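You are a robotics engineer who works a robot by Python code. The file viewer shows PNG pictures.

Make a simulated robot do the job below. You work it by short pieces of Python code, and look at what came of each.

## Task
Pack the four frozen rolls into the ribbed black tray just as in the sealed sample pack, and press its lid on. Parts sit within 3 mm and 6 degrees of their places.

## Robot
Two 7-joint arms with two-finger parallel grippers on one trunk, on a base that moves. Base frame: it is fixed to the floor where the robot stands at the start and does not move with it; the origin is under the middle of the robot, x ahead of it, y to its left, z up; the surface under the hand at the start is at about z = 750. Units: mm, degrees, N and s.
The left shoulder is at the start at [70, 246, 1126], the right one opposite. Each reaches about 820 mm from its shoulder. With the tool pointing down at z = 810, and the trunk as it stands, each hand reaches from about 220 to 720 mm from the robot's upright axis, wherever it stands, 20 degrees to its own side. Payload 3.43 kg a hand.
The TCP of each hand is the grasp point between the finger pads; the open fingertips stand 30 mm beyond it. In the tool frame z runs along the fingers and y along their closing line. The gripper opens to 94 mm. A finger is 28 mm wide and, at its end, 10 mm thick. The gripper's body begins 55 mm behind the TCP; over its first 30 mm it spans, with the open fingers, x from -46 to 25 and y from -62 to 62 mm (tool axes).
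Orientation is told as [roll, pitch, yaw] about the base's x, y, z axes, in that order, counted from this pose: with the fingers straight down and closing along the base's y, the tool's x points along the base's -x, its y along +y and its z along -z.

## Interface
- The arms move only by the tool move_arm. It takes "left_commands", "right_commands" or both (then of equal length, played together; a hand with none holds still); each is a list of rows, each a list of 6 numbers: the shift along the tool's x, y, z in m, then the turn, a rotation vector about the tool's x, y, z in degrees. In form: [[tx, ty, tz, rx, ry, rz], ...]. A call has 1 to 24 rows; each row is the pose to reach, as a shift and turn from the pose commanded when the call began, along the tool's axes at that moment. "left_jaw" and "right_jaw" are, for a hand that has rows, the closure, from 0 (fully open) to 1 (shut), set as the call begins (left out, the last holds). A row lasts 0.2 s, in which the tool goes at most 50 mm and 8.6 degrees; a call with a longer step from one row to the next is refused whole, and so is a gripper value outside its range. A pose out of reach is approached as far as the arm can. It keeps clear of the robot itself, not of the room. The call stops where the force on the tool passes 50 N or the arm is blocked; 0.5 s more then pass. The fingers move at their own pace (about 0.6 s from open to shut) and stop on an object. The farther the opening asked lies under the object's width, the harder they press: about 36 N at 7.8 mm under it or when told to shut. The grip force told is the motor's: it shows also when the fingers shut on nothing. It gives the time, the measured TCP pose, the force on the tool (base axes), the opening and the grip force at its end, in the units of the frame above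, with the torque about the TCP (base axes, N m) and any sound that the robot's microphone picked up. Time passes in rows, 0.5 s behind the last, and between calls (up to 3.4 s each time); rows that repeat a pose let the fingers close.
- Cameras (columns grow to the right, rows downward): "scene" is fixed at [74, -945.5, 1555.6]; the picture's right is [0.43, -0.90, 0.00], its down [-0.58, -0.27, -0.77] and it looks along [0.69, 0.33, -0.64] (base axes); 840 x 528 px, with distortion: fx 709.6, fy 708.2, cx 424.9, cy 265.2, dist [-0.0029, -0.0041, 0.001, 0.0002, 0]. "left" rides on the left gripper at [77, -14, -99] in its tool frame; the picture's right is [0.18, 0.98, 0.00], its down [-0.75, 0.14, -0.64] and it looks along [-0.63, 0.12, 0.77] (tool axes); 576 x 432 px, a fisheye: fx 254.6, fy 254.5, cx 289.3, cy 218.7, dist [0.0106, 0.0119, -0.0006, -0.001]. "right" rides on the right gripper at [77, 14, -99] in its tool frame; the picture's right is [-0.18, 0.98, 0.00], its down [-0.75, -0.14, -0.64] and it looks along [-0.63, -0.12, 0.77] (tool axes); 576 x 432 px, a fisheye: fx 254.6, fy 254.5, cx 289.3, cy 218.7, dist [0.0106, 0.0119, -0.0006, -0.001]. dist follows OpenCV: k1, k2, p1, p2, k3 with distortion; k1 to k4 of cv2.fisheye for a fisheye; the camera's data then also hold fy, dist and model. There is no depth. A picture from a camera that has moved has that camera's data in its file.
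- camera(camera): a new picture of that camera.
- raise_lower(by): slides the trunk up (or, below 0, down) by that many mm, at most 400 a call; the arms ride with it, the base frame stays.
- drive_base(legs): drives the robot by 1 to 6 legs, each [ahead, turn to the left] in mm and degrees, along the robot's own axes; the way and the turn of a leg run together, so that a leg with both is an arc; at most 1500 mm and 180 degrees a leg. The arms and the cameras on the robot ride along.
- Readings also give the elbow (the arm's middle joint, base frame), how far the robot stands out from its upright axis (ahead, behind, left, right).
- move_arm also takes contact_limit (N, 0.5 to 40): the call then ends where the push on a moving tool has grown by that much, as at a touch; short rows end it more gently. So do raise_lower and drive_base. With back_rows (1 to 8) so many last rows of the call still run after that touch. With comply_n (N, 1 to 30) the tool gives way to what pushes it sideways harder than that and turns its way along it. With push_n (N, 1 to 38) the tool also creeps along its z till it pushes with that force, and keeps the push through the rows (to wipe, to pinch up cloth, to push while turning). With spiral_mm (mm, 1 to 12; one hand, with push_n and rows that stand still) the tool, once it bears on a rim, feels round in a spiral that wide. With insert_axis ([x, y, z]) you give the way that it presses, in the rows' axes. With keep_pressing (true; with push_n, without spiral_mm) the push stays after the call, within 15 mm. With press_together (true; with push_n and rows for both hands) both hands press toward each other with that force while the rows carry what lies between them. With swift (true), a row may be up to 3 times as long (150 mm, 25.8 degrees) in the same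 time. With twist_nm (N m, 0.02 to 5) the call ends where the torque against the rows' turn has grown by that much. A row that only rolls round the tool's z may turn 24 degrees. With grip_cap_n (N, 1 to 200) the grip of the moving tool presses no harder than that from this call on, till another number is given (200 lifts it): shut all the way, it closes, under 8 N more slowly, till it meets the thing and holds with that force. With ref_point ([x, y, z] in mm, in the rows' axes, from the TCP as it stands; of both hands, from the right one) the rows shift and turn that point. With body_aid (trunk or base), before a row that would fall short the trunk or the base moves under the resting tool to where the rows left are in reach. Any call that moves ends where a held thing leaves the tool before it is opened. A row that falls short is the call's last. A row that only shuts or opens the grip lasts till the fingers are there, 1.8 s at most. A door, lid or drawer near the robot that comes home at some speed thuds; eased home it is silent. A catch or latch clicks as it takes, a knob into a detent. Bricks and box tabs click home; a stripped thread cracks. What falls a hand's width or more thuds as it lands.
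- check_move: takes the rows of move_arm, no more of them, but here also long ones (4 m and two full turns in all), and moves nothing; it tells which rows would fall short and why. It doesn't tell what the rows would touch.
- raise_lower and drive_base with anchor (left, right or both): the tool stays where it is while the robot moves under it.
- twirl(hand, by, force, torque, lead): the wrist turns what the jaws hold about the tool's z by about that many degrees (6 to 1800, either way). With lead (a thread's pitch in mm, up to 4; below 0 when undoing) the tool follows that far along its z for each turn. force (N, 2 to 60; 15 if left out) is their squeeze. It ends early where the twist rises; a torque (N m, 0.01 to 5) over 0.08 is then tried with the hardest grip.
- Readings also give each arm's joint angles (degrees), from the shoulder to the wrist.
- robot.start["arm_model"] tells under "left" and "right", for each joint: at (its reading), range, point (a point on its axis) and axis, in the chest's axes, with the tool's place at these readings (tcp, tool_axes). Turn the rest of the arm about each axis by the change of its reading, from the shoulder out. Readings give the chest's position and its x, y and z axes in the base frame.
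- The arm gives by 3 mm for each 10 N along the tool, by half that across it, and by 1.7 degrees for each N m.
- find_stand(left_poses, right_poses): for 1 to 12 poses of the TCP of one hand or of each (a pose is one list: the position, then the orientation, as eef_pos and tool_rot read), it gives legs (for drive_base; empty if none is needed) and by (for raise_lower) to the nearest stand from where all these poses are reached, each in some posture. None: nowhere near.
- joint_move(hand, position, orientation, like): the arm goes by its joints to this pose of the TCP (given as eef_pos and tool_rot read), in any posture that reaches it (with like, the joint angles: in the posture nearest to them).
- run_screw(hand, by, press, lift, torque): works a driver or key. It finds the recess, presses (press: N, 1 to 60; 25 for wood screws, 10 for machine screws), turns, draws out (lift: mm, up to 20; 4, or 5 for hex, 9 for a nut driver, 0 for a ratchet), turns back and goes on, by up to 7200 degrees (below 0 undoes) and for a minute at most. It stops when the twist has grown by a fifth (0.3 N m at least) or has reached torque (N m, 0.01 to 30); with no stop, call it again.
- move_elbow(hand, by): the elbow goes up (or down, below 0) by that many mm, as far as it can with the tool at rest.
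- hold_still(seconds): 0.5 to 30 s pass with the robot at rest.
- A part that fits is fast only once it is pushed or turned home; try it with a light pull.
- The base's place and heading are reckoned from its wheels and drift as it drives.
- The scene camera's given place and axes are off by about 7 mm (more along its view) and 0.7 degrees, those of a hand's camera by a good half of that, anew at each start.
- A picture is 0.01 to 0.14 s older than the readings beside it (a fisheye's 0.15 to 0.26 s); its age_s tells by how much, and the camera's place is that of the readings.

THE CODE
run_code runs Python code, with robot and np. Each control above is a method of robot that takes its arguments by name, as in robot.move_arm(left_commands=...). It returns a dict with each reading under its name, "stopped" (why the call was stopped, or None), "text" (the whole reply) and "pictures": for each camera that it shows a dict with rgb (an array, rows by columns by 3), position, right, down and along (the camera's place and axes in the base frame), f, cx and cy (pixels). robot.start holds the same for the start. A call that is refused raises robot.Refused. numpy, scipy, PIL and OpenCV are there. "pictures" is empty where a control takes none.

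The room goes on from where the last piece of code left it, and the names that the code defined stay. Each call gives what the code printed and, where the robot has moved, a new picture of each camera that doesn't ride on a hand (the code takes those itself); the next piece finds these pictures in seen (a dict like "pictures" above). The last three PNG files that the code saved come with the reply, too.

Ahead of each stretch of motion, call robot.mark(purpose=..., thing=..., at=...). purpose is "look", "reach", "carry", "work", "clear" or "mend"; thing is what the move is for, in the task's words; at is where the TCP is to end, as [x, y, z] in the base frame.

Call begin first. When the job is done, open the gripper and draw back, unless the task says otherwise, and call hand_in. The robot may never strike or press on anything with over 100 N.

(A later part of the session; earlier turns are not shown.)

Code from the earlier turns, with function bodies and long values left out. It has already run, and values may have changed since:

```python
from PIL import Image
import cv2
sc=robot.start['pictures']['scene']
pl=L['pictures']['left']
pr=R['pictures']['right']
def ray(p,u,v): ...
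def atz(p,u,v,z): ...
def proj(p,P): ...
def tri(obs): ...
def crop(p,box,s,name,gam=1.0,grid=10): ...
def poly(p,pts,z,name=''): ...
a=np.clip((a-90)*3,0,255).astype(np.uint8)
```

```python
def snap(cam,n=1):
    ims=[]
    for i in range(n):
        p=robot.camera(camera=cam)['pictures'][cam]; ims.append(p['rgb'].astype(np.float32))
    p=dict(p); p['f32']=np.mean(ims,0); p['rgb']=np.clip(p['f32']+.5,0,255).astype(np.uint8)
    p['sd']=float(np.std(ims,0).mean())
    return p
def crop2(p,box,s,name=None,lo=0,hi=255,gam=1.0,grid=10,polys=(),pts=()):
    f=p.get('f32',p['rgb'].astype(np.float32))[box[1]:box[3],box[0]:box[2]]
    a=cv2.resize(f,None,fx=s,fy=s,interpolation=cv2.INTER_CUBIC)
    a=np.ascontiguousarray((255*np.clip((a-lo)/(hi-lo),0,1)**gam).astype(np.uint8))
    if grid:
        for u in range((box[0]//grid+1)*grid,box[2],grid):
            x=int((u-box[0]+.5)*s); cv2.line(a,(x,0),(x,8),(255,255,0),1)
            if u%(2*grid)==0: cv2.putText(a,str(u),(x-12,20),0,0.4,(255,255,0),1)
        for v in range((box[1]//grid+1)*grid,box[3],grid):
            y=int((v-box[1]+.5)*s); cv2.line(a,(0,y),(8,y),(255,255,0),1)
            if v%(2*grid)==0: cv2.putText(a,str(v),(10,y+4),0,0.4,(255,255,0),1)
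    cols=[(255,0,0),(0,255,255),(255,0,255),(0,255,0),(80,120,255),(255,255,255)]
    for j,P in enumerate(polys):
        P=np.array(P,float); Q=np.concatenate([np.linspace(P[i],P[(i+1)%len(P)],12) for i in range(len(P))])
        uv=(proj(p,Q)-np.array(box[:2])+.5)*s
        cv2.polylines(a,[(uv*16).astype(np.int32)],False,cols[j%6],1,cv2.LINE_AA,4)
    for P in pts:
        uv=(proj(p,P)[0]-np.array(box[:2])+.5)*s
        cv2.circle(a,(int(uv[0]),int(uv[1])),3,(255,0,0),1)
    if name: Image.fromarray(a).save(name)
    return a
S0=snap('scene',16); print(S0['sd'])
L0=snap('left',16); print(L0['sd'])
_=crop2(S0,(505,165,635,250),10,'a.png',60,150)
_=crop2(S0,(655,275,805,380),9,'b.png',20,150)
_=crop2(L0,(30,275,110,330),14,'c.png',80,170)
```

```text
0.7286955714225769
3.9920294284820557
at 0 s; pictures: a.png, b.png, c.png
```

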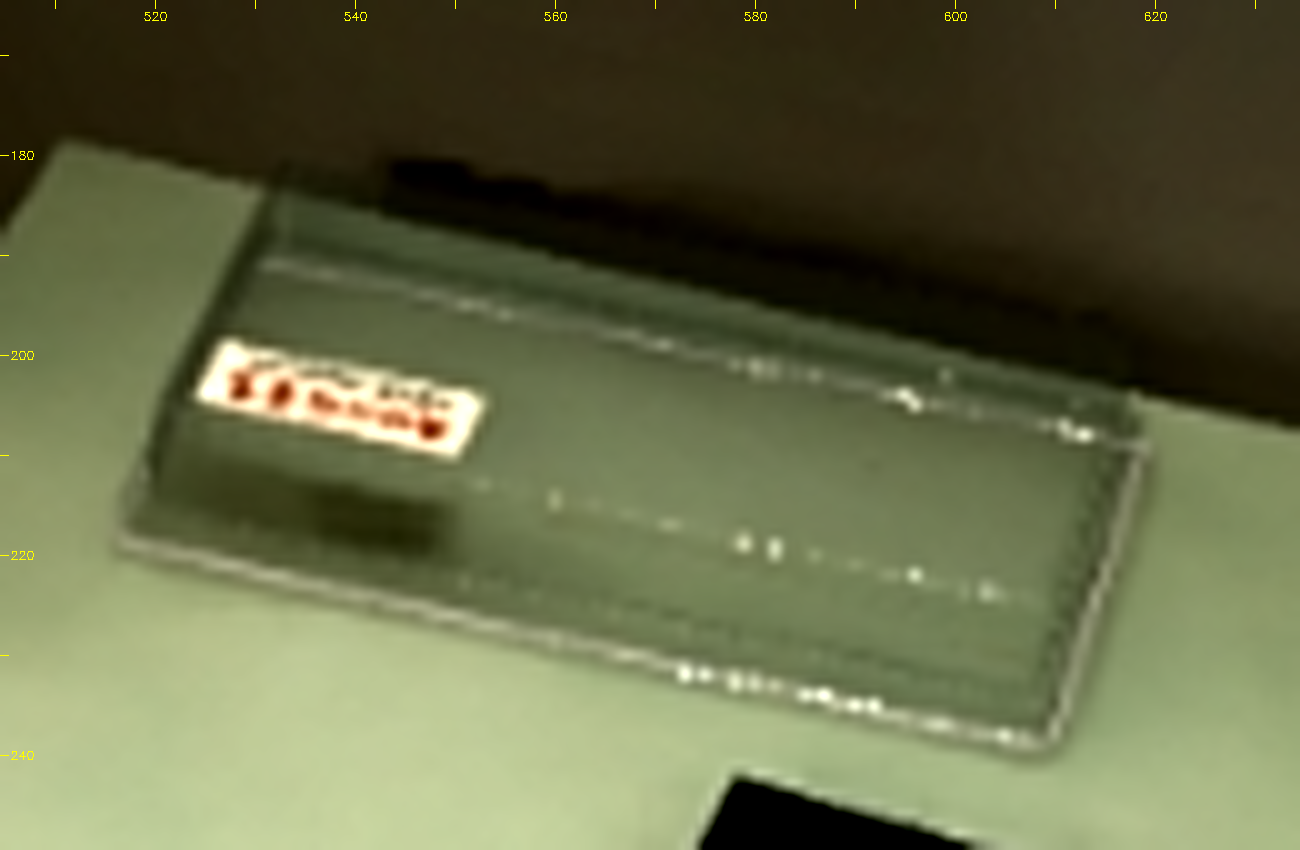

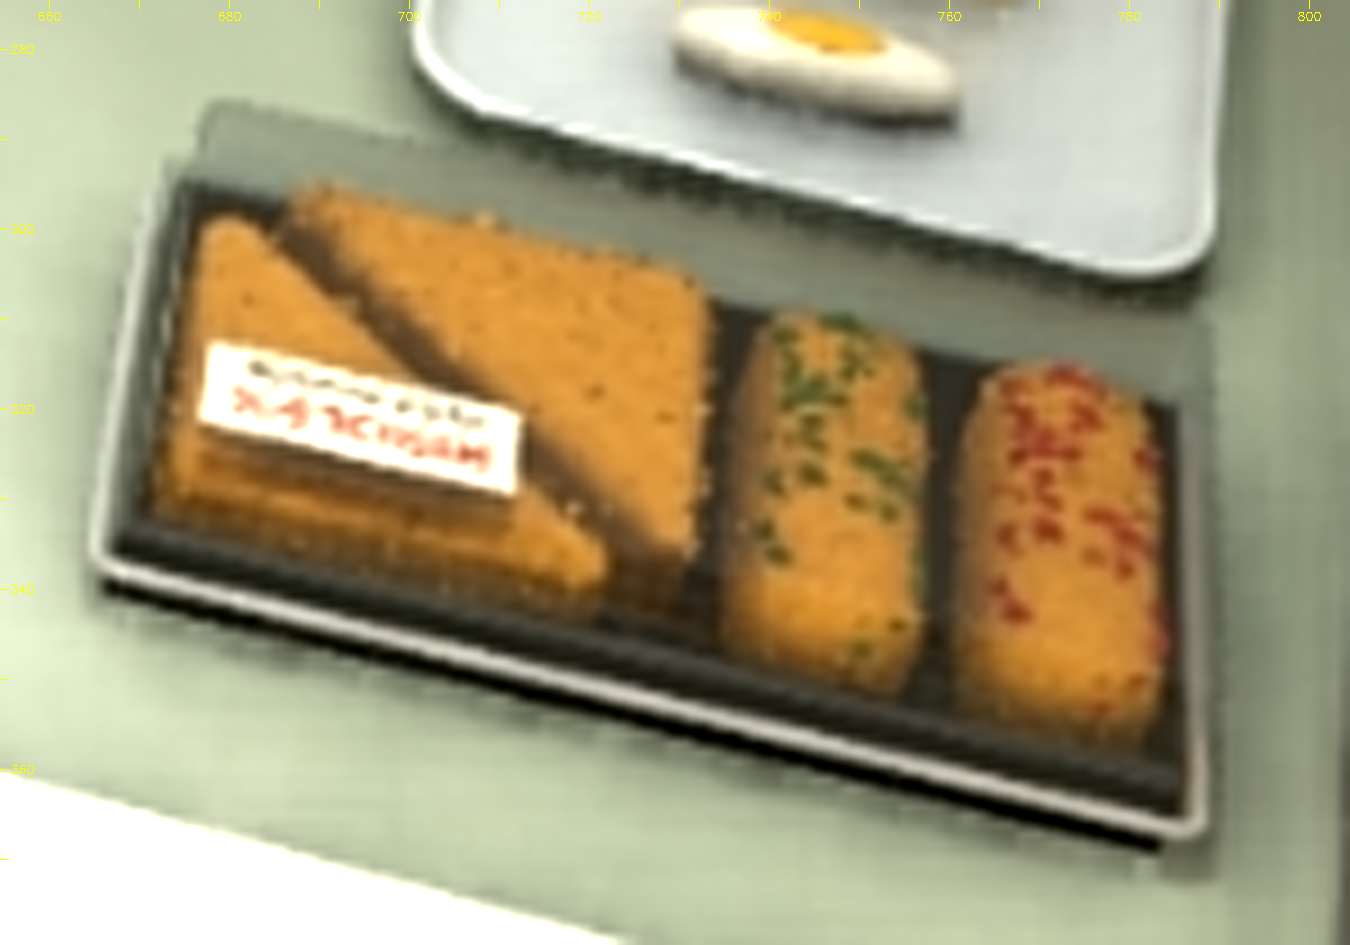

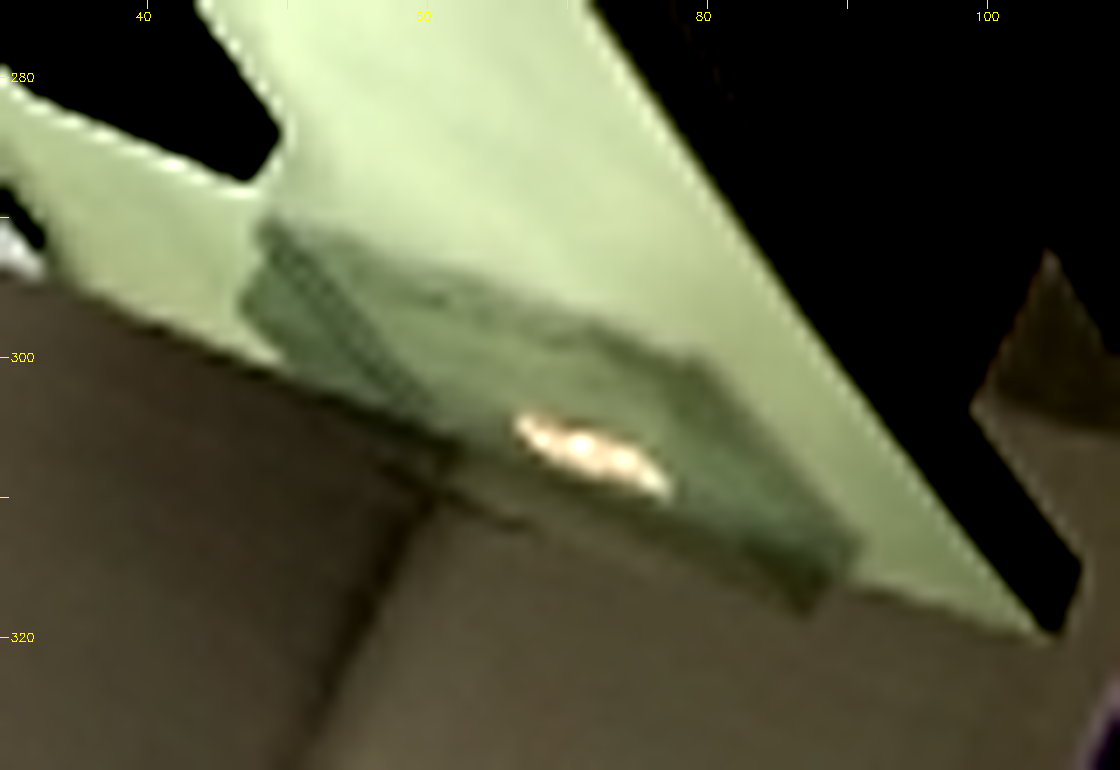

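```python
_=crop2(S0,(505,165,635,220),10,'a.png',45,85)
for z in (798,803):
    poly(S0,[(520,206.5),(609,224.5),(618,198),(532,180.3)],z,'lid top')
    poly(S0,[(552.5,212.8),(603.3,223.6)],z,'near edge')
poses=[[620,-760,805,0,0,45],[730,-762,805,0,0,30],[793,-718,805,0,0,10],[670,-678,805,0,0,10],[990,-815,810,0,0,0],[1050,-817,810,0,0,-90],[1170,-726,810,0,0,-85],[1170,-726,900,0,0,-85]]
print(robot.find_stand(right_poses=poses))
print(robot.find_stand(left_poses=poses))
print(atz(S0,342,437,0),atz(S0,203,383,0))
_=crop2(L0,(0,0,576,432),2,'b.png',0,180,0.8,20)
```

```text
lid top centre [1170.8 -724.7  798. ]
    [1117.6 -647.1  798. ] len 162.7 ang -84.6
    [1132.8 -809.1  798. ] len 89.6 ang 3.3
    [1222.2 -803.9  798. ] len 165.5 ang 93.9
    [1210.8 -638.8  798. ] len 93.6 ang -174.9
near edge centre [1127.6 -753.2  798. ]
    [1124.1 -707.2  798. ] len 92.3 ang -85.6
    [1131.1 -799.2  798. ] len 92.3 ang 94.4
lid top centre [1163.6 -726.2  803. ]
    [1110.7 -649.   803. ] len 161.7 ang -84.6
    [1125.8 -810.   803. ] len 89.0 ang 3.3
    [1214.6 -804.8  803. ] len 164.4 ang 93.9
    [1203.3 -640.8  803. ] len 93.0 ang -174.9
near edge centre [1120.6 -754.5  803. ]
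    [1117.1 -708.8  803. ] len 91.7 ang -85.6
    [1124.1 -800.2  803. ] len 91.7 ang 94.4
{'stopped': None, 'text': 'legs: [[0.0, -18.4], [711.5, 0.0], [0.0, 18.4]]\nby: 0.0', 'legs': [[0.0, -18.4], [711.5, 0.0], [0.0, 18.4]], 'by': 0.0, 'pictures': {}}
{'stopped': None, 'text': 'legs: [[0.0, -26.6], [670.8, 0.0], [0.0, -63.4]]\nby: 0.0', 'legs': [[0.0, -26.6], [670.8, 0.0], [0.0, -63.4]], 'by': 0.0, 'pictures': {}}
[1016.2 -258.7    0. ] [1008.3  193.6    0. ]
at 0 s; pictures: scene, a.png, b.png
```

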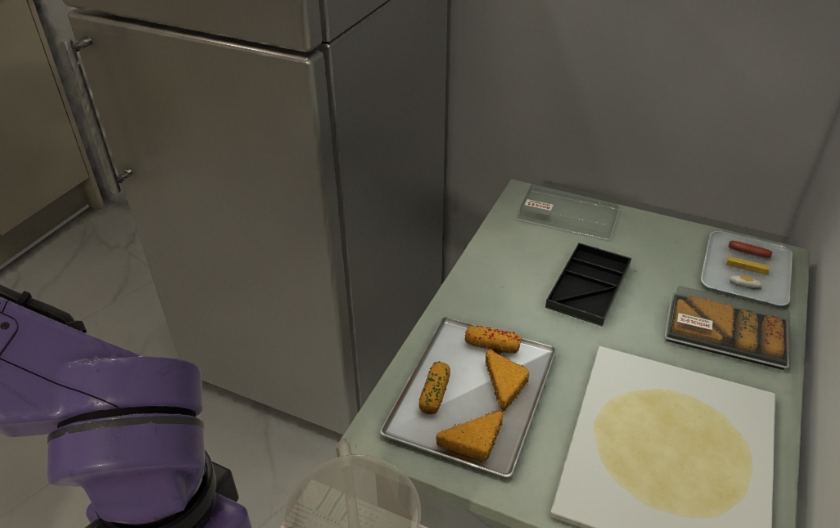

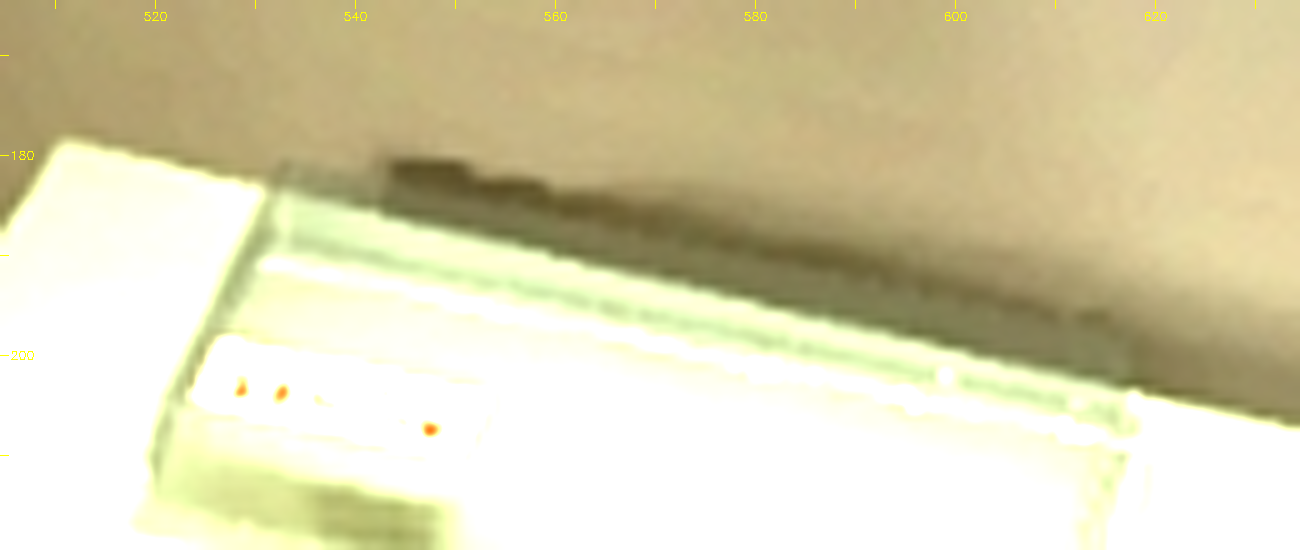

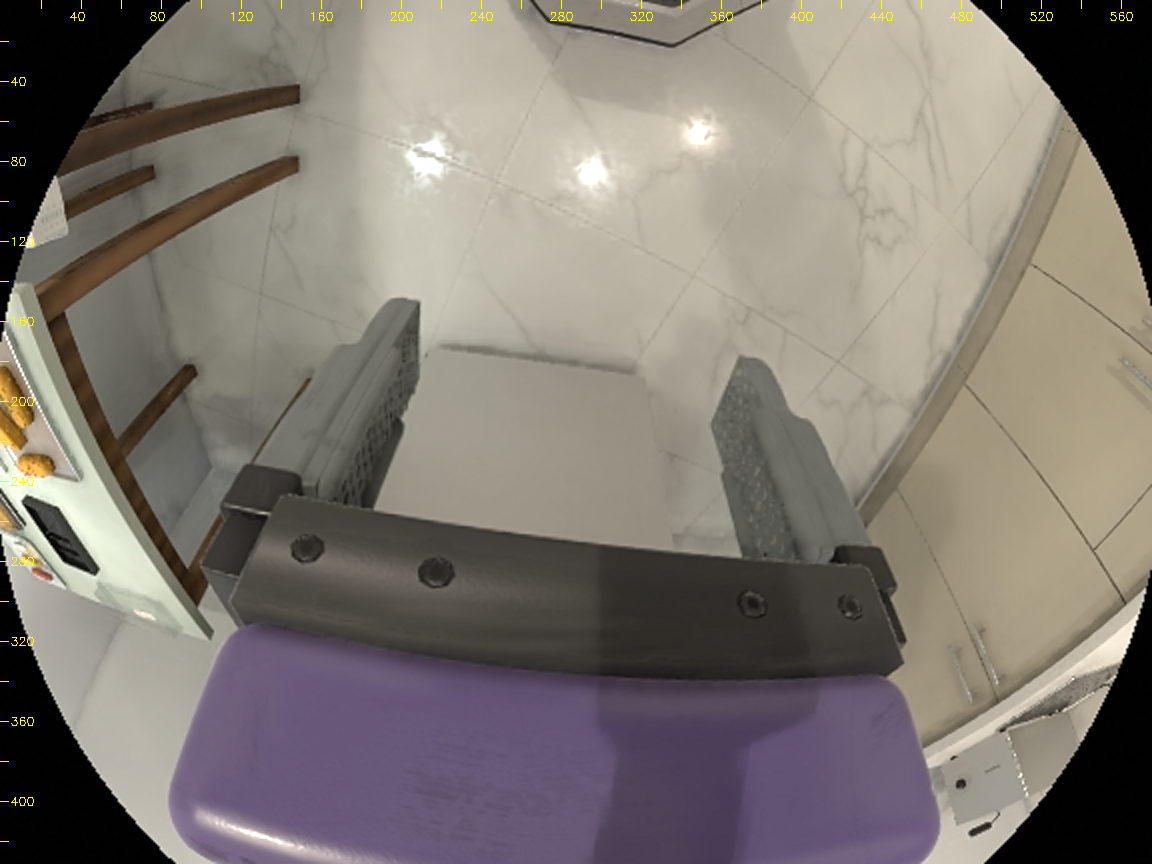

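```python
from scipy.spatial.transform import Rotation as Rot
from scipy.optimize import least_squares
print(tri([(pl,337,23),(pr,478,58)]),tri([(pl,275,11),(pr,437,57)]))
print([atz(pl,*uv,0) for uv in [(149,78),(149,86),(149,43),(149,51)]])
print('fridge corner',tri([(S0,343,437),(pl,215,175)]))
AM=robot.start['arm_model']['left']
R0=np.diag([-1.,1,-1])
def fk(q):
    R=np.eye(3);t=np.zeros(3);pts=[]
    for i in range(7):
        a=np.array(AM['axis'][i]);a/=np.linalg.norm(a);p=np.array(AM['point'][i])
        pts.append(R@p+t)
        Ri=Rot.from_rotvec(a*np.radians(q[i]-AM['at'][i])).as_matrix()
        t=R@(p-Ri@p)+t;R=R@Ri
    return R@np.array(AM['tcp'])+t,R@np.array(AM['tool_axes']).T,np.array(pts)
def Rtool(rpy): return Rot.from_euler('xyz',rpy,degrees=True).as_matrix()@R0
def ik(P,R,q0):
    def f(q):
        p,r,_=fk(q)
        return np.concatenate([p-P,200*Rot.from_matrix(r@R.T).as_rotvec(),0.02*(q-q0)*np.array([1,1,1,1,.5,.5,.01])])
    s=least_squares(f,q0); return s.x,np.linalg.norm(s.fun[:6])
def toRobot(P,st):
    c,s=np.cos(np.radians(st[2])),np.sin(np.radians(st[2]));d=np.array(P,float)-[st[0],st[1],1125.7]
    return np.array([c*d[0]+s*d[1],-s*d[0]+c*d[1],d[2]])
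def toWorld(P,st):
    c,s=np.cos(np.radians(st[2])),np.sin(np.radians(st[2]))
    return np.array([c*P[0]-s*P[1]+st[0],s*P[0]+c*P[1]+st[1],P[2]+1125.7])
st=(520,-305,-90)
for P in [[620,-760,805],[730,-762,805],[793,-718,805],[670,-678,805],[950,-815,810],[1050,-817,810],[1170,-726,810]]:
    q,e=ik(toRobot(P,st),Rtool([0,0,90]),np.array(AM['at'])+[0,0,0,0,0,0,90])
    print(P,q,round(e,2),toWorld(fk(q)[2][3],st))
```

```text
(array([248.7, 117.2, 148.7]), [np.float64(2.9164331532327936), np.float64(2.916433153232725)]) (array([252.4, -96.8, 148.2]), [np.float64(0.82932901461152), np.float64(0.829329014611468)])
[array([ 564.7, -628.6,    0. ]), array([ 602.8, -629.3,    0. ]), array([ 403.2, -630.5,    0. ]), array([ 439.6, -629.4,    0. ])]
fridge corner (array([1003. , -277.2,   42.2]), [np.float64(9.61026534492033), np.float64(9.610265344920535)])
[620, -760, 805] [105.7  25.9  50.4 104.   80.   65.1 -37.1] 0.0 [ 872.6 -640.3 1180.8]
[730, -762, 805] [110.   43.6  44.  109.5  76.6  65.2 -49.1] 0.01 [ 951.3 -592.6 1182.1]
[793, -718, 805] [114.3  60.3  39.1 119.4  67.1  69.  -54.1] 0.01 [1008.8 -529.9 1170.4]
[670, -678, 805] [112.3  37.9  42.8 124.8  69.4  62.3 -26.1] 0.01 [ 928.5 -606.1 1196.7]
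[950, -815, 810] [108.5  63.1  44.5  87.4  80.5  72.8 -92. ] 0.0 [1015.4 -523.3 1152.8]
[1050, -817, 810] [ 105.    65.8   45.9   72.1   85.6   74.9 -110.9] 0.0 [1021.8 -513.9 1141.5]
[1170, -726, 810] [ 188.2  110.1   -4.3   68.7   36.8  104.9 -141.6] 0.06 [1037.6 -418.8 1029.2]
at 0 s; pictures: none, as the robot has not moved
```

```python
def simdrive(legs):
    x=y=h=0;out=[]
    for d,t in legs:
        for i in range(50):
            h+=t/100;x+=d/50*np.cos(np.radians(h));y+=d/50*np.sin(np.radians(h));h+=t/100
            out.append((x,y,h))
    return out
def dfr(P): return np.hypot(max(1005-P[0],0),max(-280-P[1],0))
for legs in ([[150,0],[350,-55],[200,-28]],[[170,0],[330,-55],[190,-28]],[[170,0],[520,-83]],[[130,0],[350,-50],[220,-33]]):
    o=simdrive(legs)
    print(legs,np.array(o[-1]),'elbow',min(dfr(toWorld([317,294,0],s)) for s in o),'hand',min(dfr(toWorld([423,-17,0],s)) for s in o),toWorld([423,-17,0],o[-1]),'rh',min(toWorld([219,-450,0],s)[1] for s in o),toWorld([219,-450,0],o[-1]))
print(tri([(S0,420,500),(pr,226,250)]),tri([(S0,287,515),(pr,328,245)]))
print([atz(S0,343,440,z) for z in (920,950)])
print(robot.check_move(right_commands=[[0,0.245,0,0,0,0]])['text'])
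```

```text
[[150, 0], [350, -55], [200, -28]] [ 519.6 -340.3  -83. ] elbow 126.99927502858809 hand 311.69495668923 [ 554.3 -762.3 1125.7] rh -612.9773342587553 [  99.7 -612.6 1125.7]
[[170, 0], [330, -55], [190, -28]] [ 519.  -322.2  -83. ] elbow 123.72390151685937 hand 302.9328980307057 [ 553.7 -744.1 1125.7] rh -596.9895763482181 [  99.1 -594.4 1125.7]
[[170, 0], [520, -83]] [ 526.3 -315.2  -83. ] elbow 113.1694339256996 hand 294.8111990558606 [ 561.  -737.1 1125.7] rh -596.1236444244108 [ 106.3 -587.4 1125.7]
[[130, 0], [350, -50], [220, -33]] [ 523.8 -342.2  -83. ] elbow 120.65846748287709 hand 312.0171468877422 [ 558.4 -764.2 1125.7] rh -618.1159769531403 [ 103.8 -614.5 1125.7]
(array([ 381.9, -796.3,  950.4]), [np.float64(26.387383569300862), np.float64(26.38738356930091)]) (array([ 337.8, -680. ,  968.6]), [np.float64(4.924035707853913), np.float64(4.924035707853843)])
[array([ 456.1, -667.8,  920. ]), array([ 438. , -680.9,  950. ])]
every row is in reach
at 0 s; pictures: scene
```

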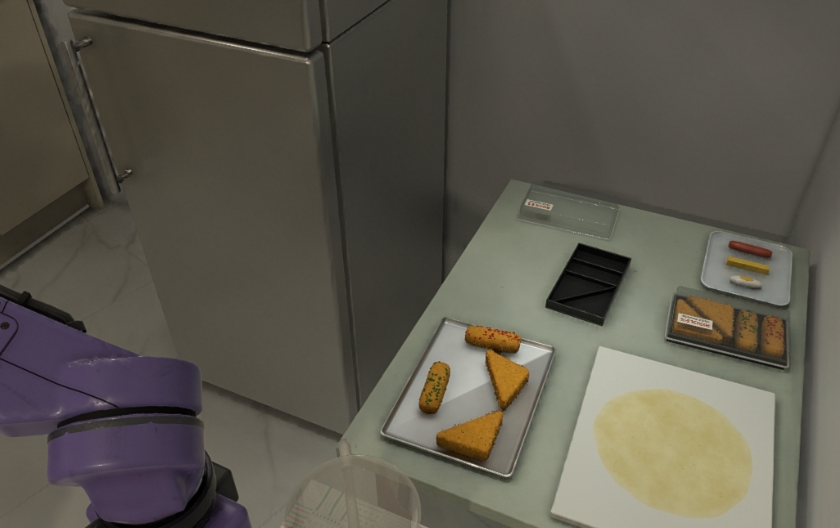

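```python
def show(r,h='left'):
    print('t',r['t'],'stopped',r['stopped'])
    for k in ('_eef_pos','_tool_rot','_wrist_force','_wrist_torque','_finger_gap','_finger_force','_joint angles','_elbow'): print(' ',k,r[h+k])
    for l in r['text'].split('\n'):
        if not l.startswith(('left_','right_','t:','chest axes','trunk travel')): print(' ',l)
robot.mark(purpose='clear',thing='right hand, in from the side table before driving',at=[219,-475,1060])
r=robot.move_arm(right_commands=[[0,y/1000,0,0,0,0] for y in (20,60,110,160,200,220)])
show(r,'right')
robot.mark(purpose='reach',thing='frozen rolls',at=[570,-731,1004])
r=robot.drive_base(legs=[[185,0],[510,-83]])
show(r); last=r
L1=snap('left',8); _=crop2(L1,(0,0,576,432),2,'a.png',0,220,0.8,20)
R1=snap('right',4); _=crop2(R1,(0,0,576,432),2,'b.png',0,220,0.8,20)
```

```text
t 1.9 stopped None
  _eef_pos [220.6, -476.9, 1062.1]
  _tool_rot [-0.2, 0.0, 0.0]
  _wrist_force [-0.2, -0.6, -0.1]
  _wrist_torque [0.02, -0.01, -0.01]
  _finger_gap 94.0
  _finger_force 0.0
  _joint angles [162.0, -19.5, -69.1, 133.8, 47.1, -71.5, -62.7]
  _elbow [166.3, -176.4, 1391.7]
  right joints allow a turn about the tool's z of: [0.0, -110.0]
  robot x, y, heading: [-2.2, 1.0, -0.3]
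  stands out: [484.0, 272.0, 356.0, 539.0]
  chest position: [0.3, 0.2, 1125.9]
t 7.5 stopped None
  _eef_pos [557.0, -741.2, 1004.3]
  _tool_rot [0.0, 0.0, -85.7]
  _wrist_force [0.5, -0.6, -0.7]
  _wrist_torque [-0.01, 0.02, 0.0]
  _finger_gap 94.1
  _finger_force 0.2
  _joint angles [122.2, 14.8, 69.0, 100.6, 93.4, 88.7, -130.2]
  _elbow [860.1, -615.6, 1270.5]
  robot x, y, heading: [544.1, -314.3, -85.8]
  stands out: [484.0, 272.0, 357.0, 539.0]
  chest position: [542.7, -317.0, 1126.1]
  cut short: leg 2
at 7 s; pictures: scene, a.png, b.png
```

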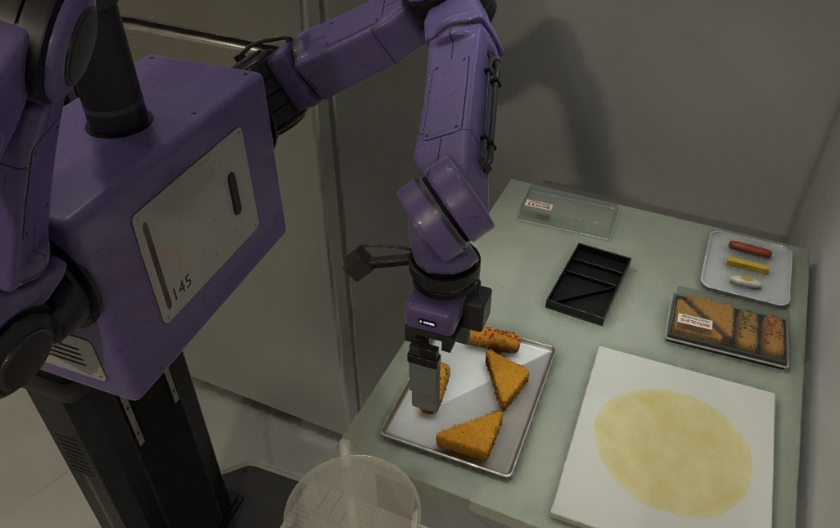

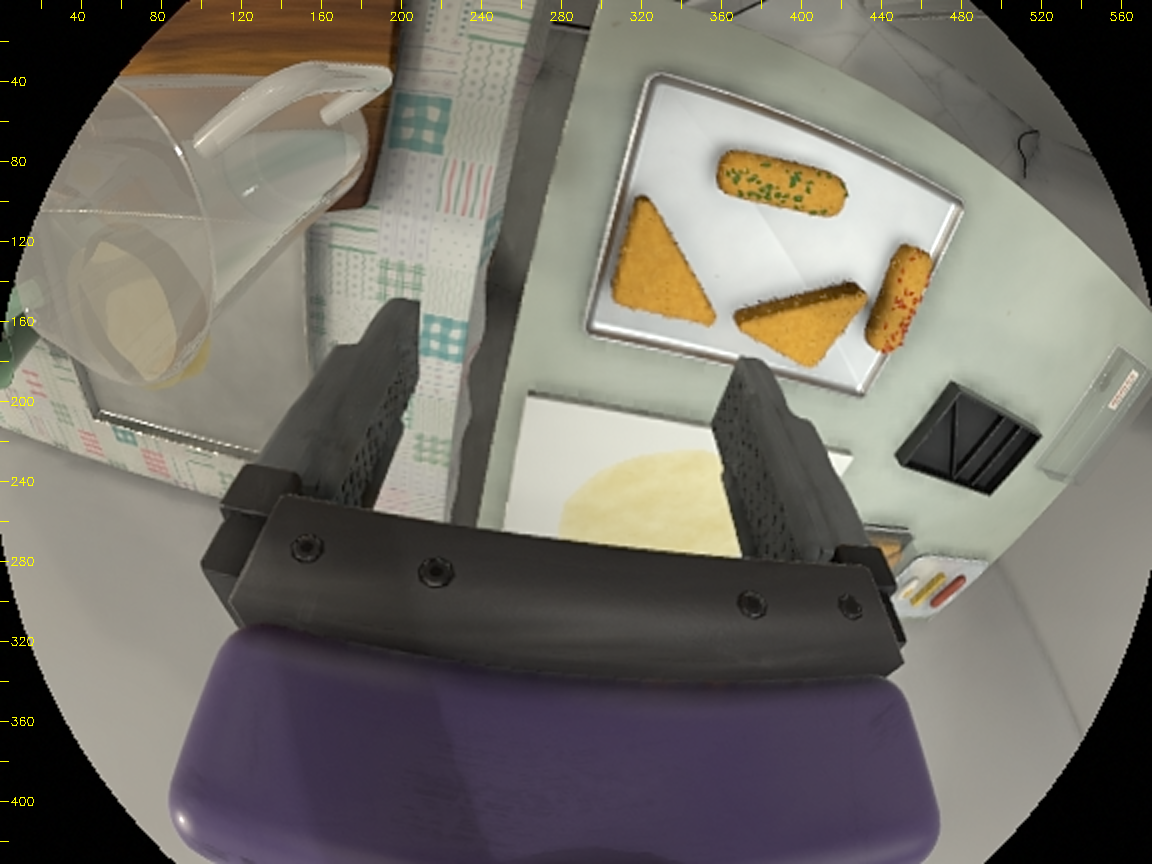

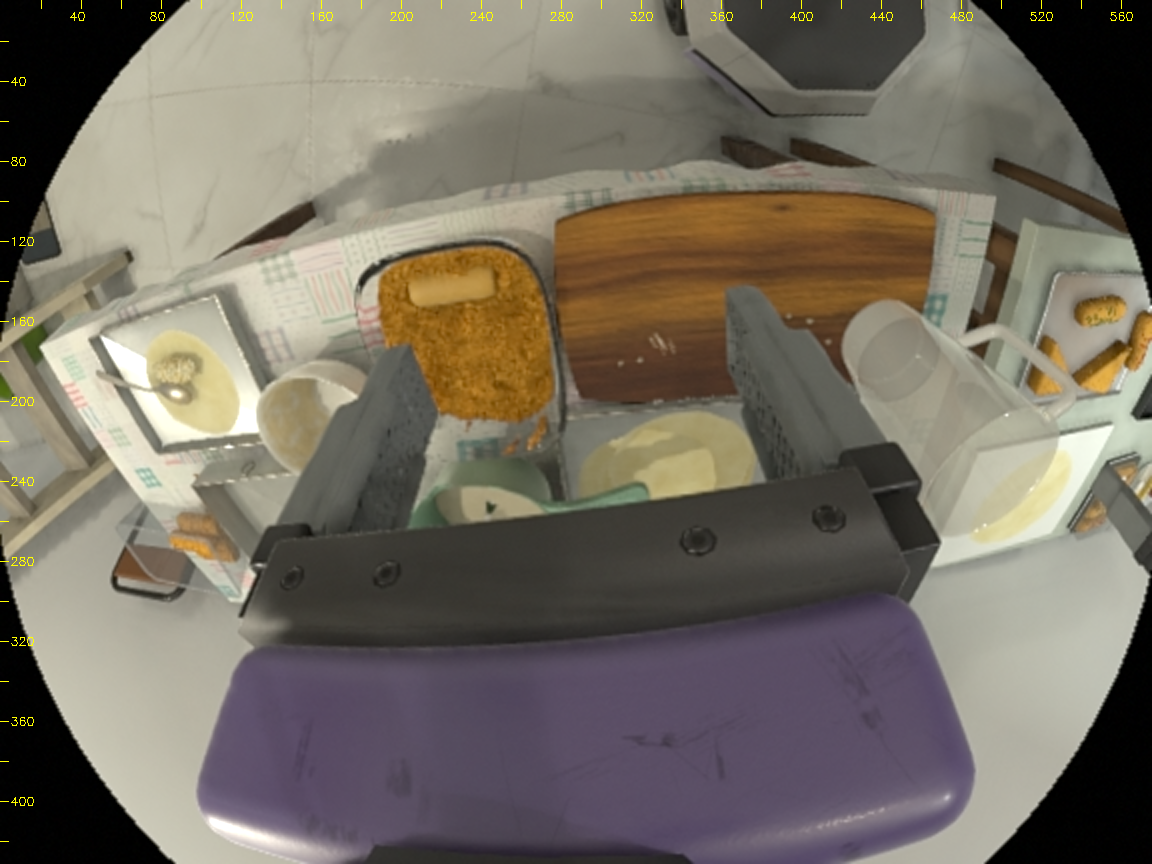

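```python
print(r['text'])
print({k:v for k,v in L1.items() if k not in('rgb','f32')})
_=crop2(L1,(285,25,495,210),6,'a.png',0,255,0.9)
_=crop2(L1,(440,160,576,260),9,'b.png',0,220,0.7)
Rt=Rtool(r['left_tool_rot']);Pt=np.array(r['left_eef_pos'])
fing=[[Pt+Rt@np.array([x,s*47,z]) for x,z in [(-14,30),(14,30),(14,-30),(-14,-30)]] for s in (-1,1)]
_=crop2(L1,(120,130,440,300),4,'c.png',0,160,0.8,polys=fing)
```

```text
t: 7.5
left_eef_pos: [557.0, -741.2, 1004.3]
left_tool_rot: [0.0, 0.0, -85.7]
left_wrist_force: [0.5, -0.6, -0.7]
left_wrist_torque: [-0.01, 0.02, 0.0]
left_finger_gap: 94.1
left_finger_force: 0.2
left_joint angles: [122.2, 14.8, 69.0, 100.6, 93.4, 88.7, -130.2]
left_elbow: [860.1, -615.6, 1270.5]
right_eef_pos: [84.4, -573.7, 1062.0]
right_tool_rot: [0.0, 0.1, -85.6]
right_wrist_force: [0.5, 0.5, 0.3]
right_wrist_torque: [0.02, -0.01, 0.03]
right_finger_gap: 94.0
right_finger_force: 0.1
right_joint angles: [162.1, -19.3, -69.0, 133.6, 47.1, -71.6, -62.5]
right_elbow: [377.8, -498.6, 1393.8]
trunk travel left (down, up): [-706.0, 134.0]
robot x, y, heading: [544.1, -314.3, -85.8]
stands out: [484.0, 272.0, 357.0, 539.0]
chest position: [542.7, -317.0, 1126.1]
chest axes: [[0.0741, -0.9972, -0.0003], [0.9972, 0.0741, 0.0004], [-0.0003, -0.0004, 1.0]]
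cut short: leg 2
{'position': array([ 537.7, -666.3, 1103.5]), 'right': array([1. , 0.3, 0. ]), 'down': array([ 0.2, -0.7,  0.6]), 'along': array([ 0.2, -0.6, -0.8]), 'f': 254.6, 'cx': 289.3, 'cy': 218.7, 'fy': 254.5, 'dist': array([ 0.,  0., -0., -0.]), 'model': 'fisheye', 'age_s': 0.209, 'sd': 2.4957096576690674}
at 7 s; pictures: a.png, b.png, c.png
```

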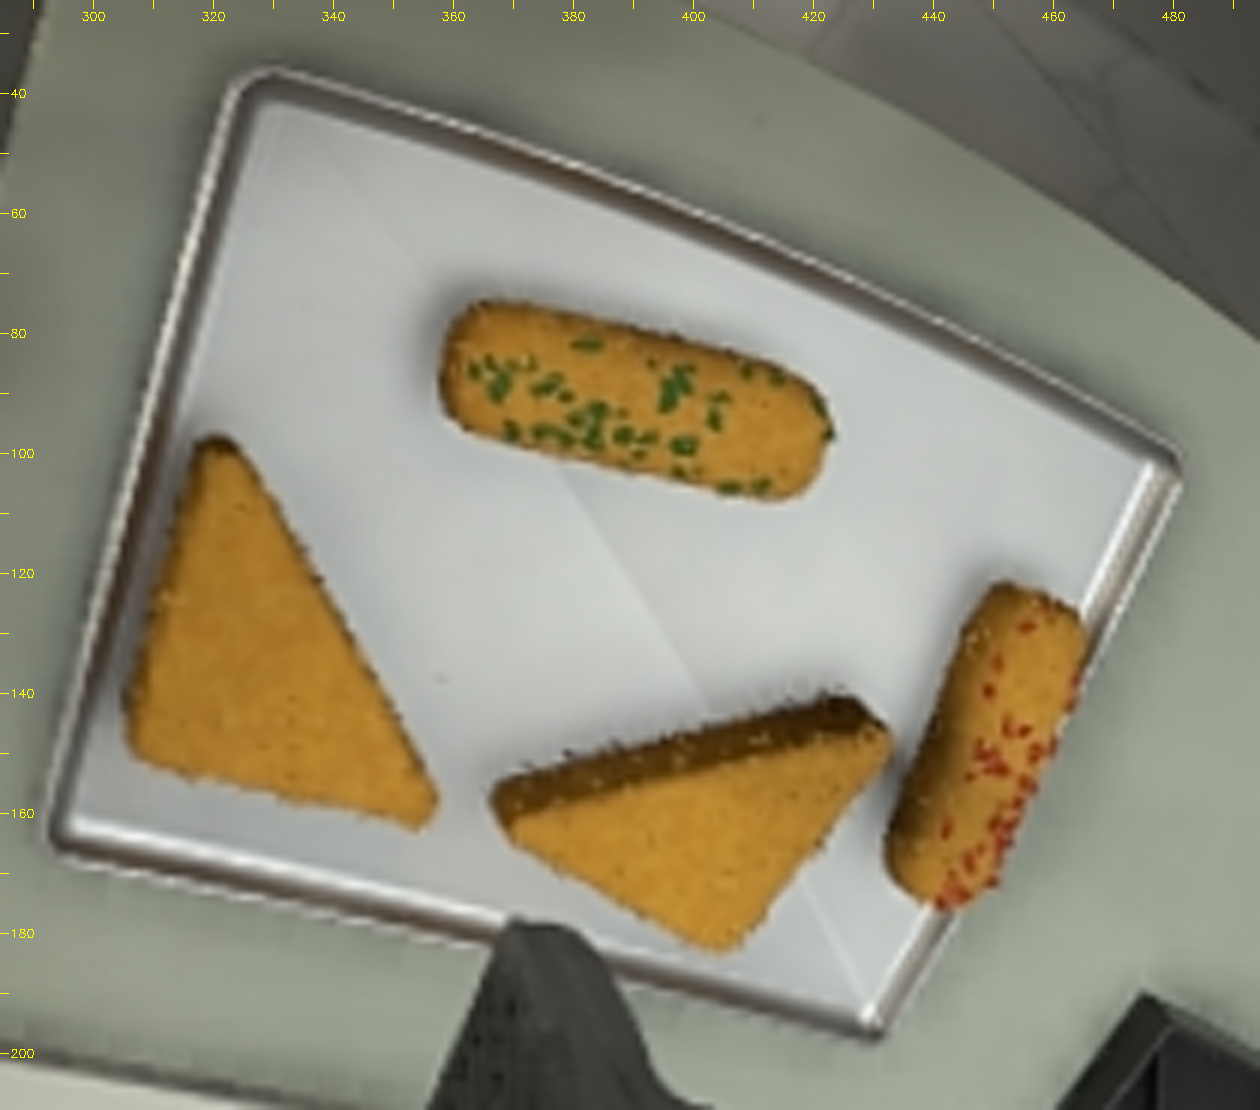

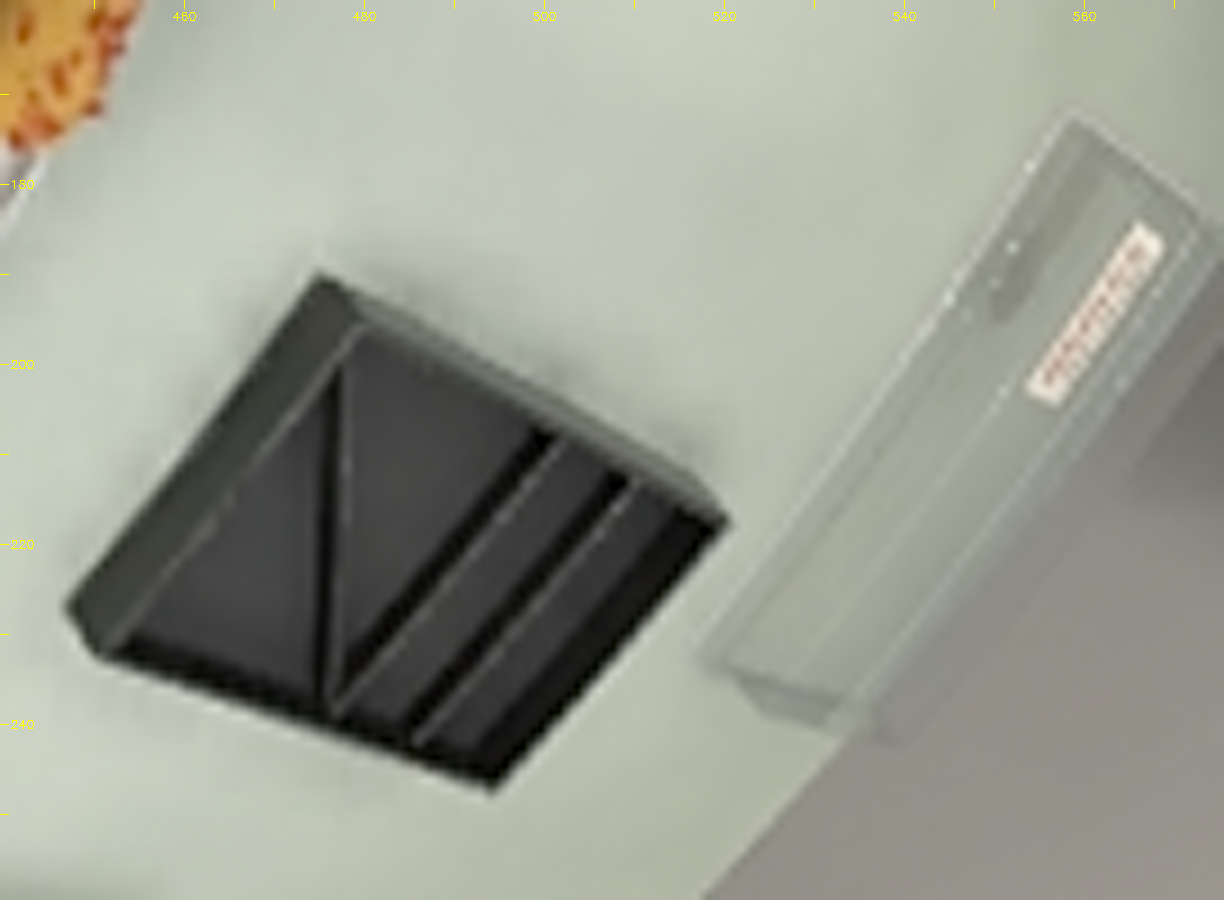

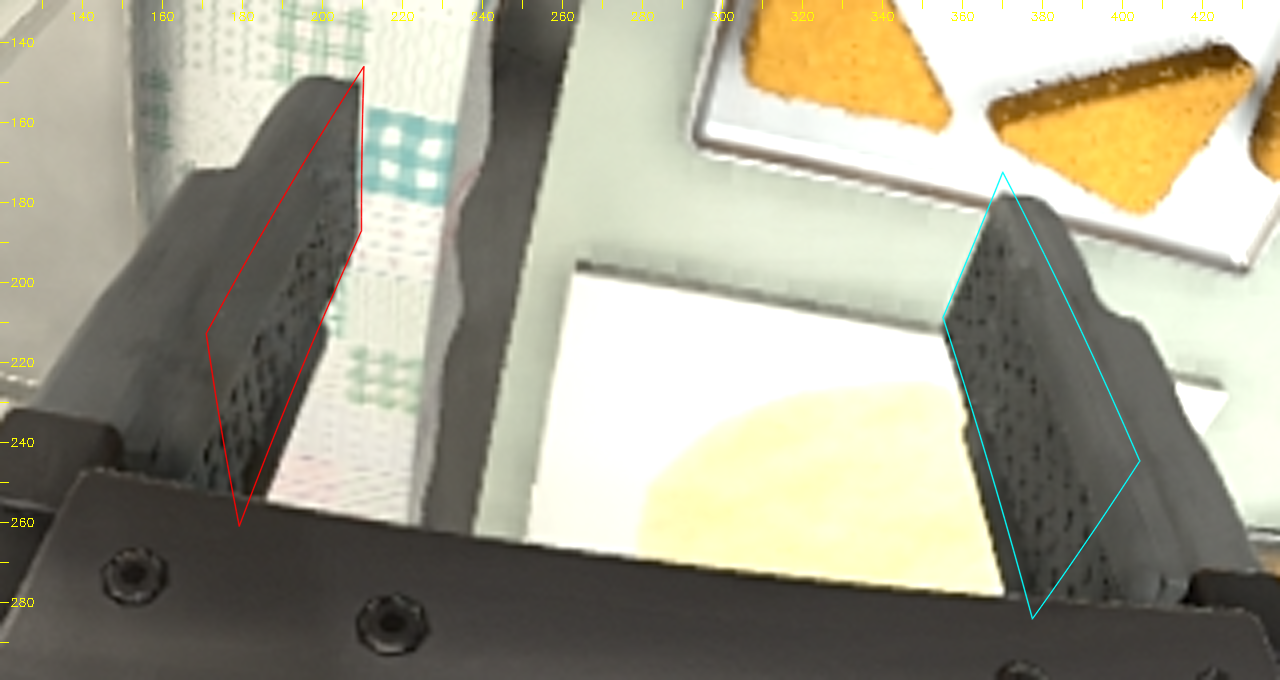

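```python
for n,(a,b) in dict(sheetNL=((381,432.5),(326,35.5)),sheetNR=((509.5,476),(293.3,166.5)),sheetFR=((554,347.5),(431,197)),sheetFL=((444,317.5),(481.5,101.5)),trNLb=((545,306.5),(475,189.5)),trNRb=((602,325.5),(446.8,227)),trFL=((578.2,242.5),(520.8,217.3)),trFR=((630.8,257.7),(494.3,247.8)),label=((538.5,204.3),(561.2,194.3)),spot=((430.5,379),(397,89.5))).items():
    X,res=tri([(S0,*a),(L1,*b)]);print(n,X,round(res[0],1))
poly(L1,[(326,35.5),(293.3,166.5),(431,197),(481.5,101.5)],779,'sheet')
poly(S0,[(381,432.5),(509.5,476),(554,347.5),(444,317.5)],779,'sheet')
poly(L1,[(479.7,195.5),(450.5,232.5),(494.3,247.8),(520.8,217.3)],788,'tray')
def ortho(p,c,size,z,s=4,name=None,ang=0,lo=0,hi=255,gam=0.8,polys=(),grid=10):
    w,h=int(size[0]*s),int(size[1]*s)
    a,b=np.meshgrid((np.arange(w)-w/2+.5)/s,-(np.arange(h)-h/2+.5)/s)
    ca,sa=np.cos(np.radians(ang)),np.sin(np.radians(ang))
    P=np.stack([c[0]+ca*a-sa*b,c[1]+sa*a+ca*b,np.full_like(a,z)],-1).reshape(-1,3)
    uv=proj(p,P).reshape(h,w,2).astype(np.float32)
    f=cv2.remap(p['f32'],uv[...,0],uv[...,1],cv2.INTER_CUBIC)
    im=np.ascontiguousarray((255*np.clip((f-lo)/(hi-lo),0,1)**gam).astype(np.uint8))
    if grid:
        for t in range(-300,301,grid):
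            x=int(w/2+t*s);y=int(h/2-t*s)
            cv2.line(im,(x,0),(x,8),(255,0,0),1);cv2.line(im,(0,y),(8,y),(255,0,0),1)
            if t%(2*grid)==0:
                cv2.putText(im,str(t),(x-10,20),0,0.4,(255,0,0),1);cv2.putText(im,str(t),(10,y+4),0,0.4,(255,0,0),1)
    cols=[(255,0,0),(0,255,255),(255,0,255),(0,255,0),(80,120,255),(255,255,255)]
    for j,Q in enumerate(polys):
        Q=np.array(Q,float)[:,:2]-np.array(c[:2]);u=(ca*Q[:,0]+sa*Q[:,1])*s+w/2-.5;v=-(-sa*Q[:,0]+ca*Q[:,1])*s+h/2-.5
        cv2.polylines(im,[(np.stack([u,v],1)*16).astype(np.int32)],True,cols[j%6],1,cv2.LINE_AA,4)
    if name: Image.fromarray(im).save(name)
    return im
_=ortho(L1,(700,-730),(300,220),790,4,'a.png')
```

```text
sheetNL [ 576.6 -646.4  775.1] 2.5
sheetNR [ 583.2 -826.2  785.3] 4.5
sheetFR [ 809.  -810.   796.2] 4.2
sheetFL [ 796.9 -640.   799.9] 6.2
trNLb [ 888.3 -770.   796. ] 4.5
trNRb [ 889.7 -860.9  791.6] 4.7
trFL [1038.  -776.3  818.1] 3.7
trFR [1039.8 -865.6  814.9] 3.7
label [1087.  -687.6  837.5] 2.6
spot [ 670.1 -677.7  804.6] 5.1
sheet centre [ 704.7 -735.1  779. ]
    [ 577.5 -648.7  779. ] len 184.5 ang -86.8
    [ 587.8 -832.9  779. ] len 242.6 ang 3.1
    [ 830.1 -819.8  779. ] len 181.1 ang 92.1
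    [ 823.5 -638.9  779. ] len 246.2 ang -177.7
sheet centre [ 695.9 -727.1  779. ]
    [ 572.7 -645.8  779. ] len 177.5 ang -86.7
    [ 582.9 -823.   779. ] len 237.4 ang 3.8
    [ 819.7 -807.2  779. ] len 175.3 ang 93.8
    [ 808.2 -632.3  779. ] len 235.8 ang -176.7
tray centre [1009.6 -831.9  788. ]
    [ 925.4 -780.4  788. ] len 94.8 ang -93.0
    [ 920.5 -875.   788. ] len 174.0 ang -3.3
    [1094.3 -885.   788. ] len 97.7 ang 87.6
    [1098.3 -787.4  788. ] len 173.0 ang 177.7
at 7 s; pictures: a.png
```

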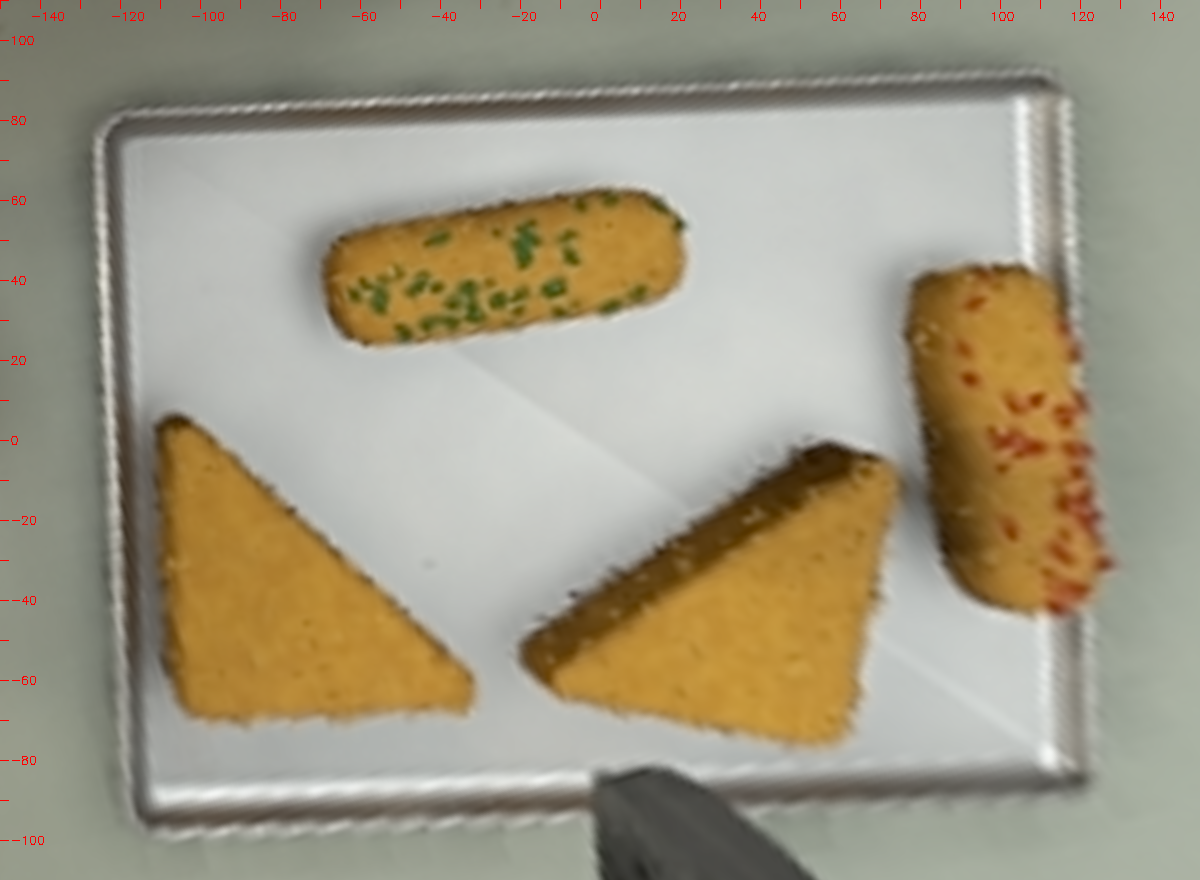

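```python
from scipy.spatial.transform import Slerp
cmd=dict(P=np.array(last['left_eef_pos'],float),R=Rtool(last['left_tool_rot']))
views={}
def keep(name,n=8):
    p=snap('left',n); p['P']=np.array(last['left_eef_pos'],float); p['R']=Rtool(last['left_tool_rot']); p['gap']=last['left_finger_gap']; views[name]=p; return p
L1['P']=cmd['P'].copy();L1['R']=cmd['R'].copy();L1['gap']=94.1;views['L1']=L1
def plan(way,rpy=None,step=45,rwin=(0,1),n=None,rstep=8.3):
    pts=np.array([cmd['P']]+[np.array(w,float) for w in way])
    for _ in range(4):
        if len(pts)<3: break
        q=[pts[0]]
        for i in range(1,len(pts)-1):
            q+= [pts[i]+.25*(pts[i-1]-pts[i]),pts[i]+.25*(pts[i+1]-pts[i])]
        pts=np.array(q+[pts[-1]])
    s=np.r_[0,np.cumsum(np.linalg.norm(np.diff(pts,axis=0),axis=1))]
    R1=cmd['R'] if rpy is None else (Rtool(rpy) if np.size(rpy)==3 else rpy)
    rv=Rot.from_matrix(cmd['R'].T@R1).as_rotvec(degrees=True)
    for N in range(n or 1,25):
        w=np.minimum(1,np.minimum(np.arange(1,N+1),np.arange(N,0,-1))/2.5); f=np.cumsum(w)/w.sum()
        P=np.stack([np.interp(f*s[-1],s,pts[:,k]) for k in range(3)],1)
        g=np.clip((np.arange(1,N+1)/N-rwin[0])/(rwin[1]-rwin[0]),0,1)
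        if np.diff(np.r_[0,f]).max()*s[-1]<=step and np.diff(np.r_[0,g]).max()*np.linalg.norm(rv)<=rstep: break
    else: raise Exception('too long')
    rows=[list(map(float,np.r_[cmd['R'].T@(P[i]-cmd['P'])/1000,rv*g[i]])) for i in range(N)]
    return rows,P,R1
def go(way,rpy=None,gap=None,step=45,rwin=(0,1),n=None,pre=0,post=0,quiet=False,**kw):
    global last
    rows,P,R1=plan(way,rpy,step,rwin,n)
    rows=[[0.]*6]*pre+rows+[rows[-1]]*post
    if gap is not None: kw['left_jaw']=float(np.clip(1-gap/94,0,1))
    last=robot.move_arm(left_commands=rows,**kw)
    if last['stopped'] is None: cmd['P']=P[-1].copy();cmd['R']=R1
    else: cmd['P']=np.array(last['left_eef_pos'],float);cmd['R']=Rtool(last['left_tool_rot'])
    print('rows',len(rows),'cmd',P[-1]); show(last); return last
tgt=[619,-771,895]
rows,P,_=plan([tgt],[0,0,-43]);print(robot.check_move(left_commands=rows)['text'])
robot.mark(purpose='reach',thing='first triangular roll',at=tgt)
go([tgt],[0,0,-43],gap=72)
V=keep('t2pre'); _=crop2(V,(0,0,576,432),2,'a.png',0,240,0.8,20)
_=ortho(V,(700,-730),(300,220),800,4,'b.png')
```

```text
every row is in reach
rows 6 cmd [ 619. -771.  895.]
t 9.2 stopped None
  _eef_pos [617.7, -771.5, 894.1]
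  _tool_rot [0.1, -0.2, -43.0]
  _wrist_force [0.4, -0.6, -0.5]
  _wrist_torque [-0.03, 0.01, -0.02]
  _finger_gap 72.1
  _finger_force 0.1
  _joint angles [112.2, 20.6, 59.5, 101.9, 85.7, 77.0, -87.2]
  _elbow [890.9, -627.7, 1219.7]
  left joints allow a turn about the tool's z of: [80.0, -260.0]
  robot x, y, heading: [544.1, -314.3, -85.9]
  stands out: [518.0, 272.0, 394.0, 539.0]
  chest position: [542.8, -316.7, 1126.1]
at 9 s; pictures: scene, a.png, b.png
```

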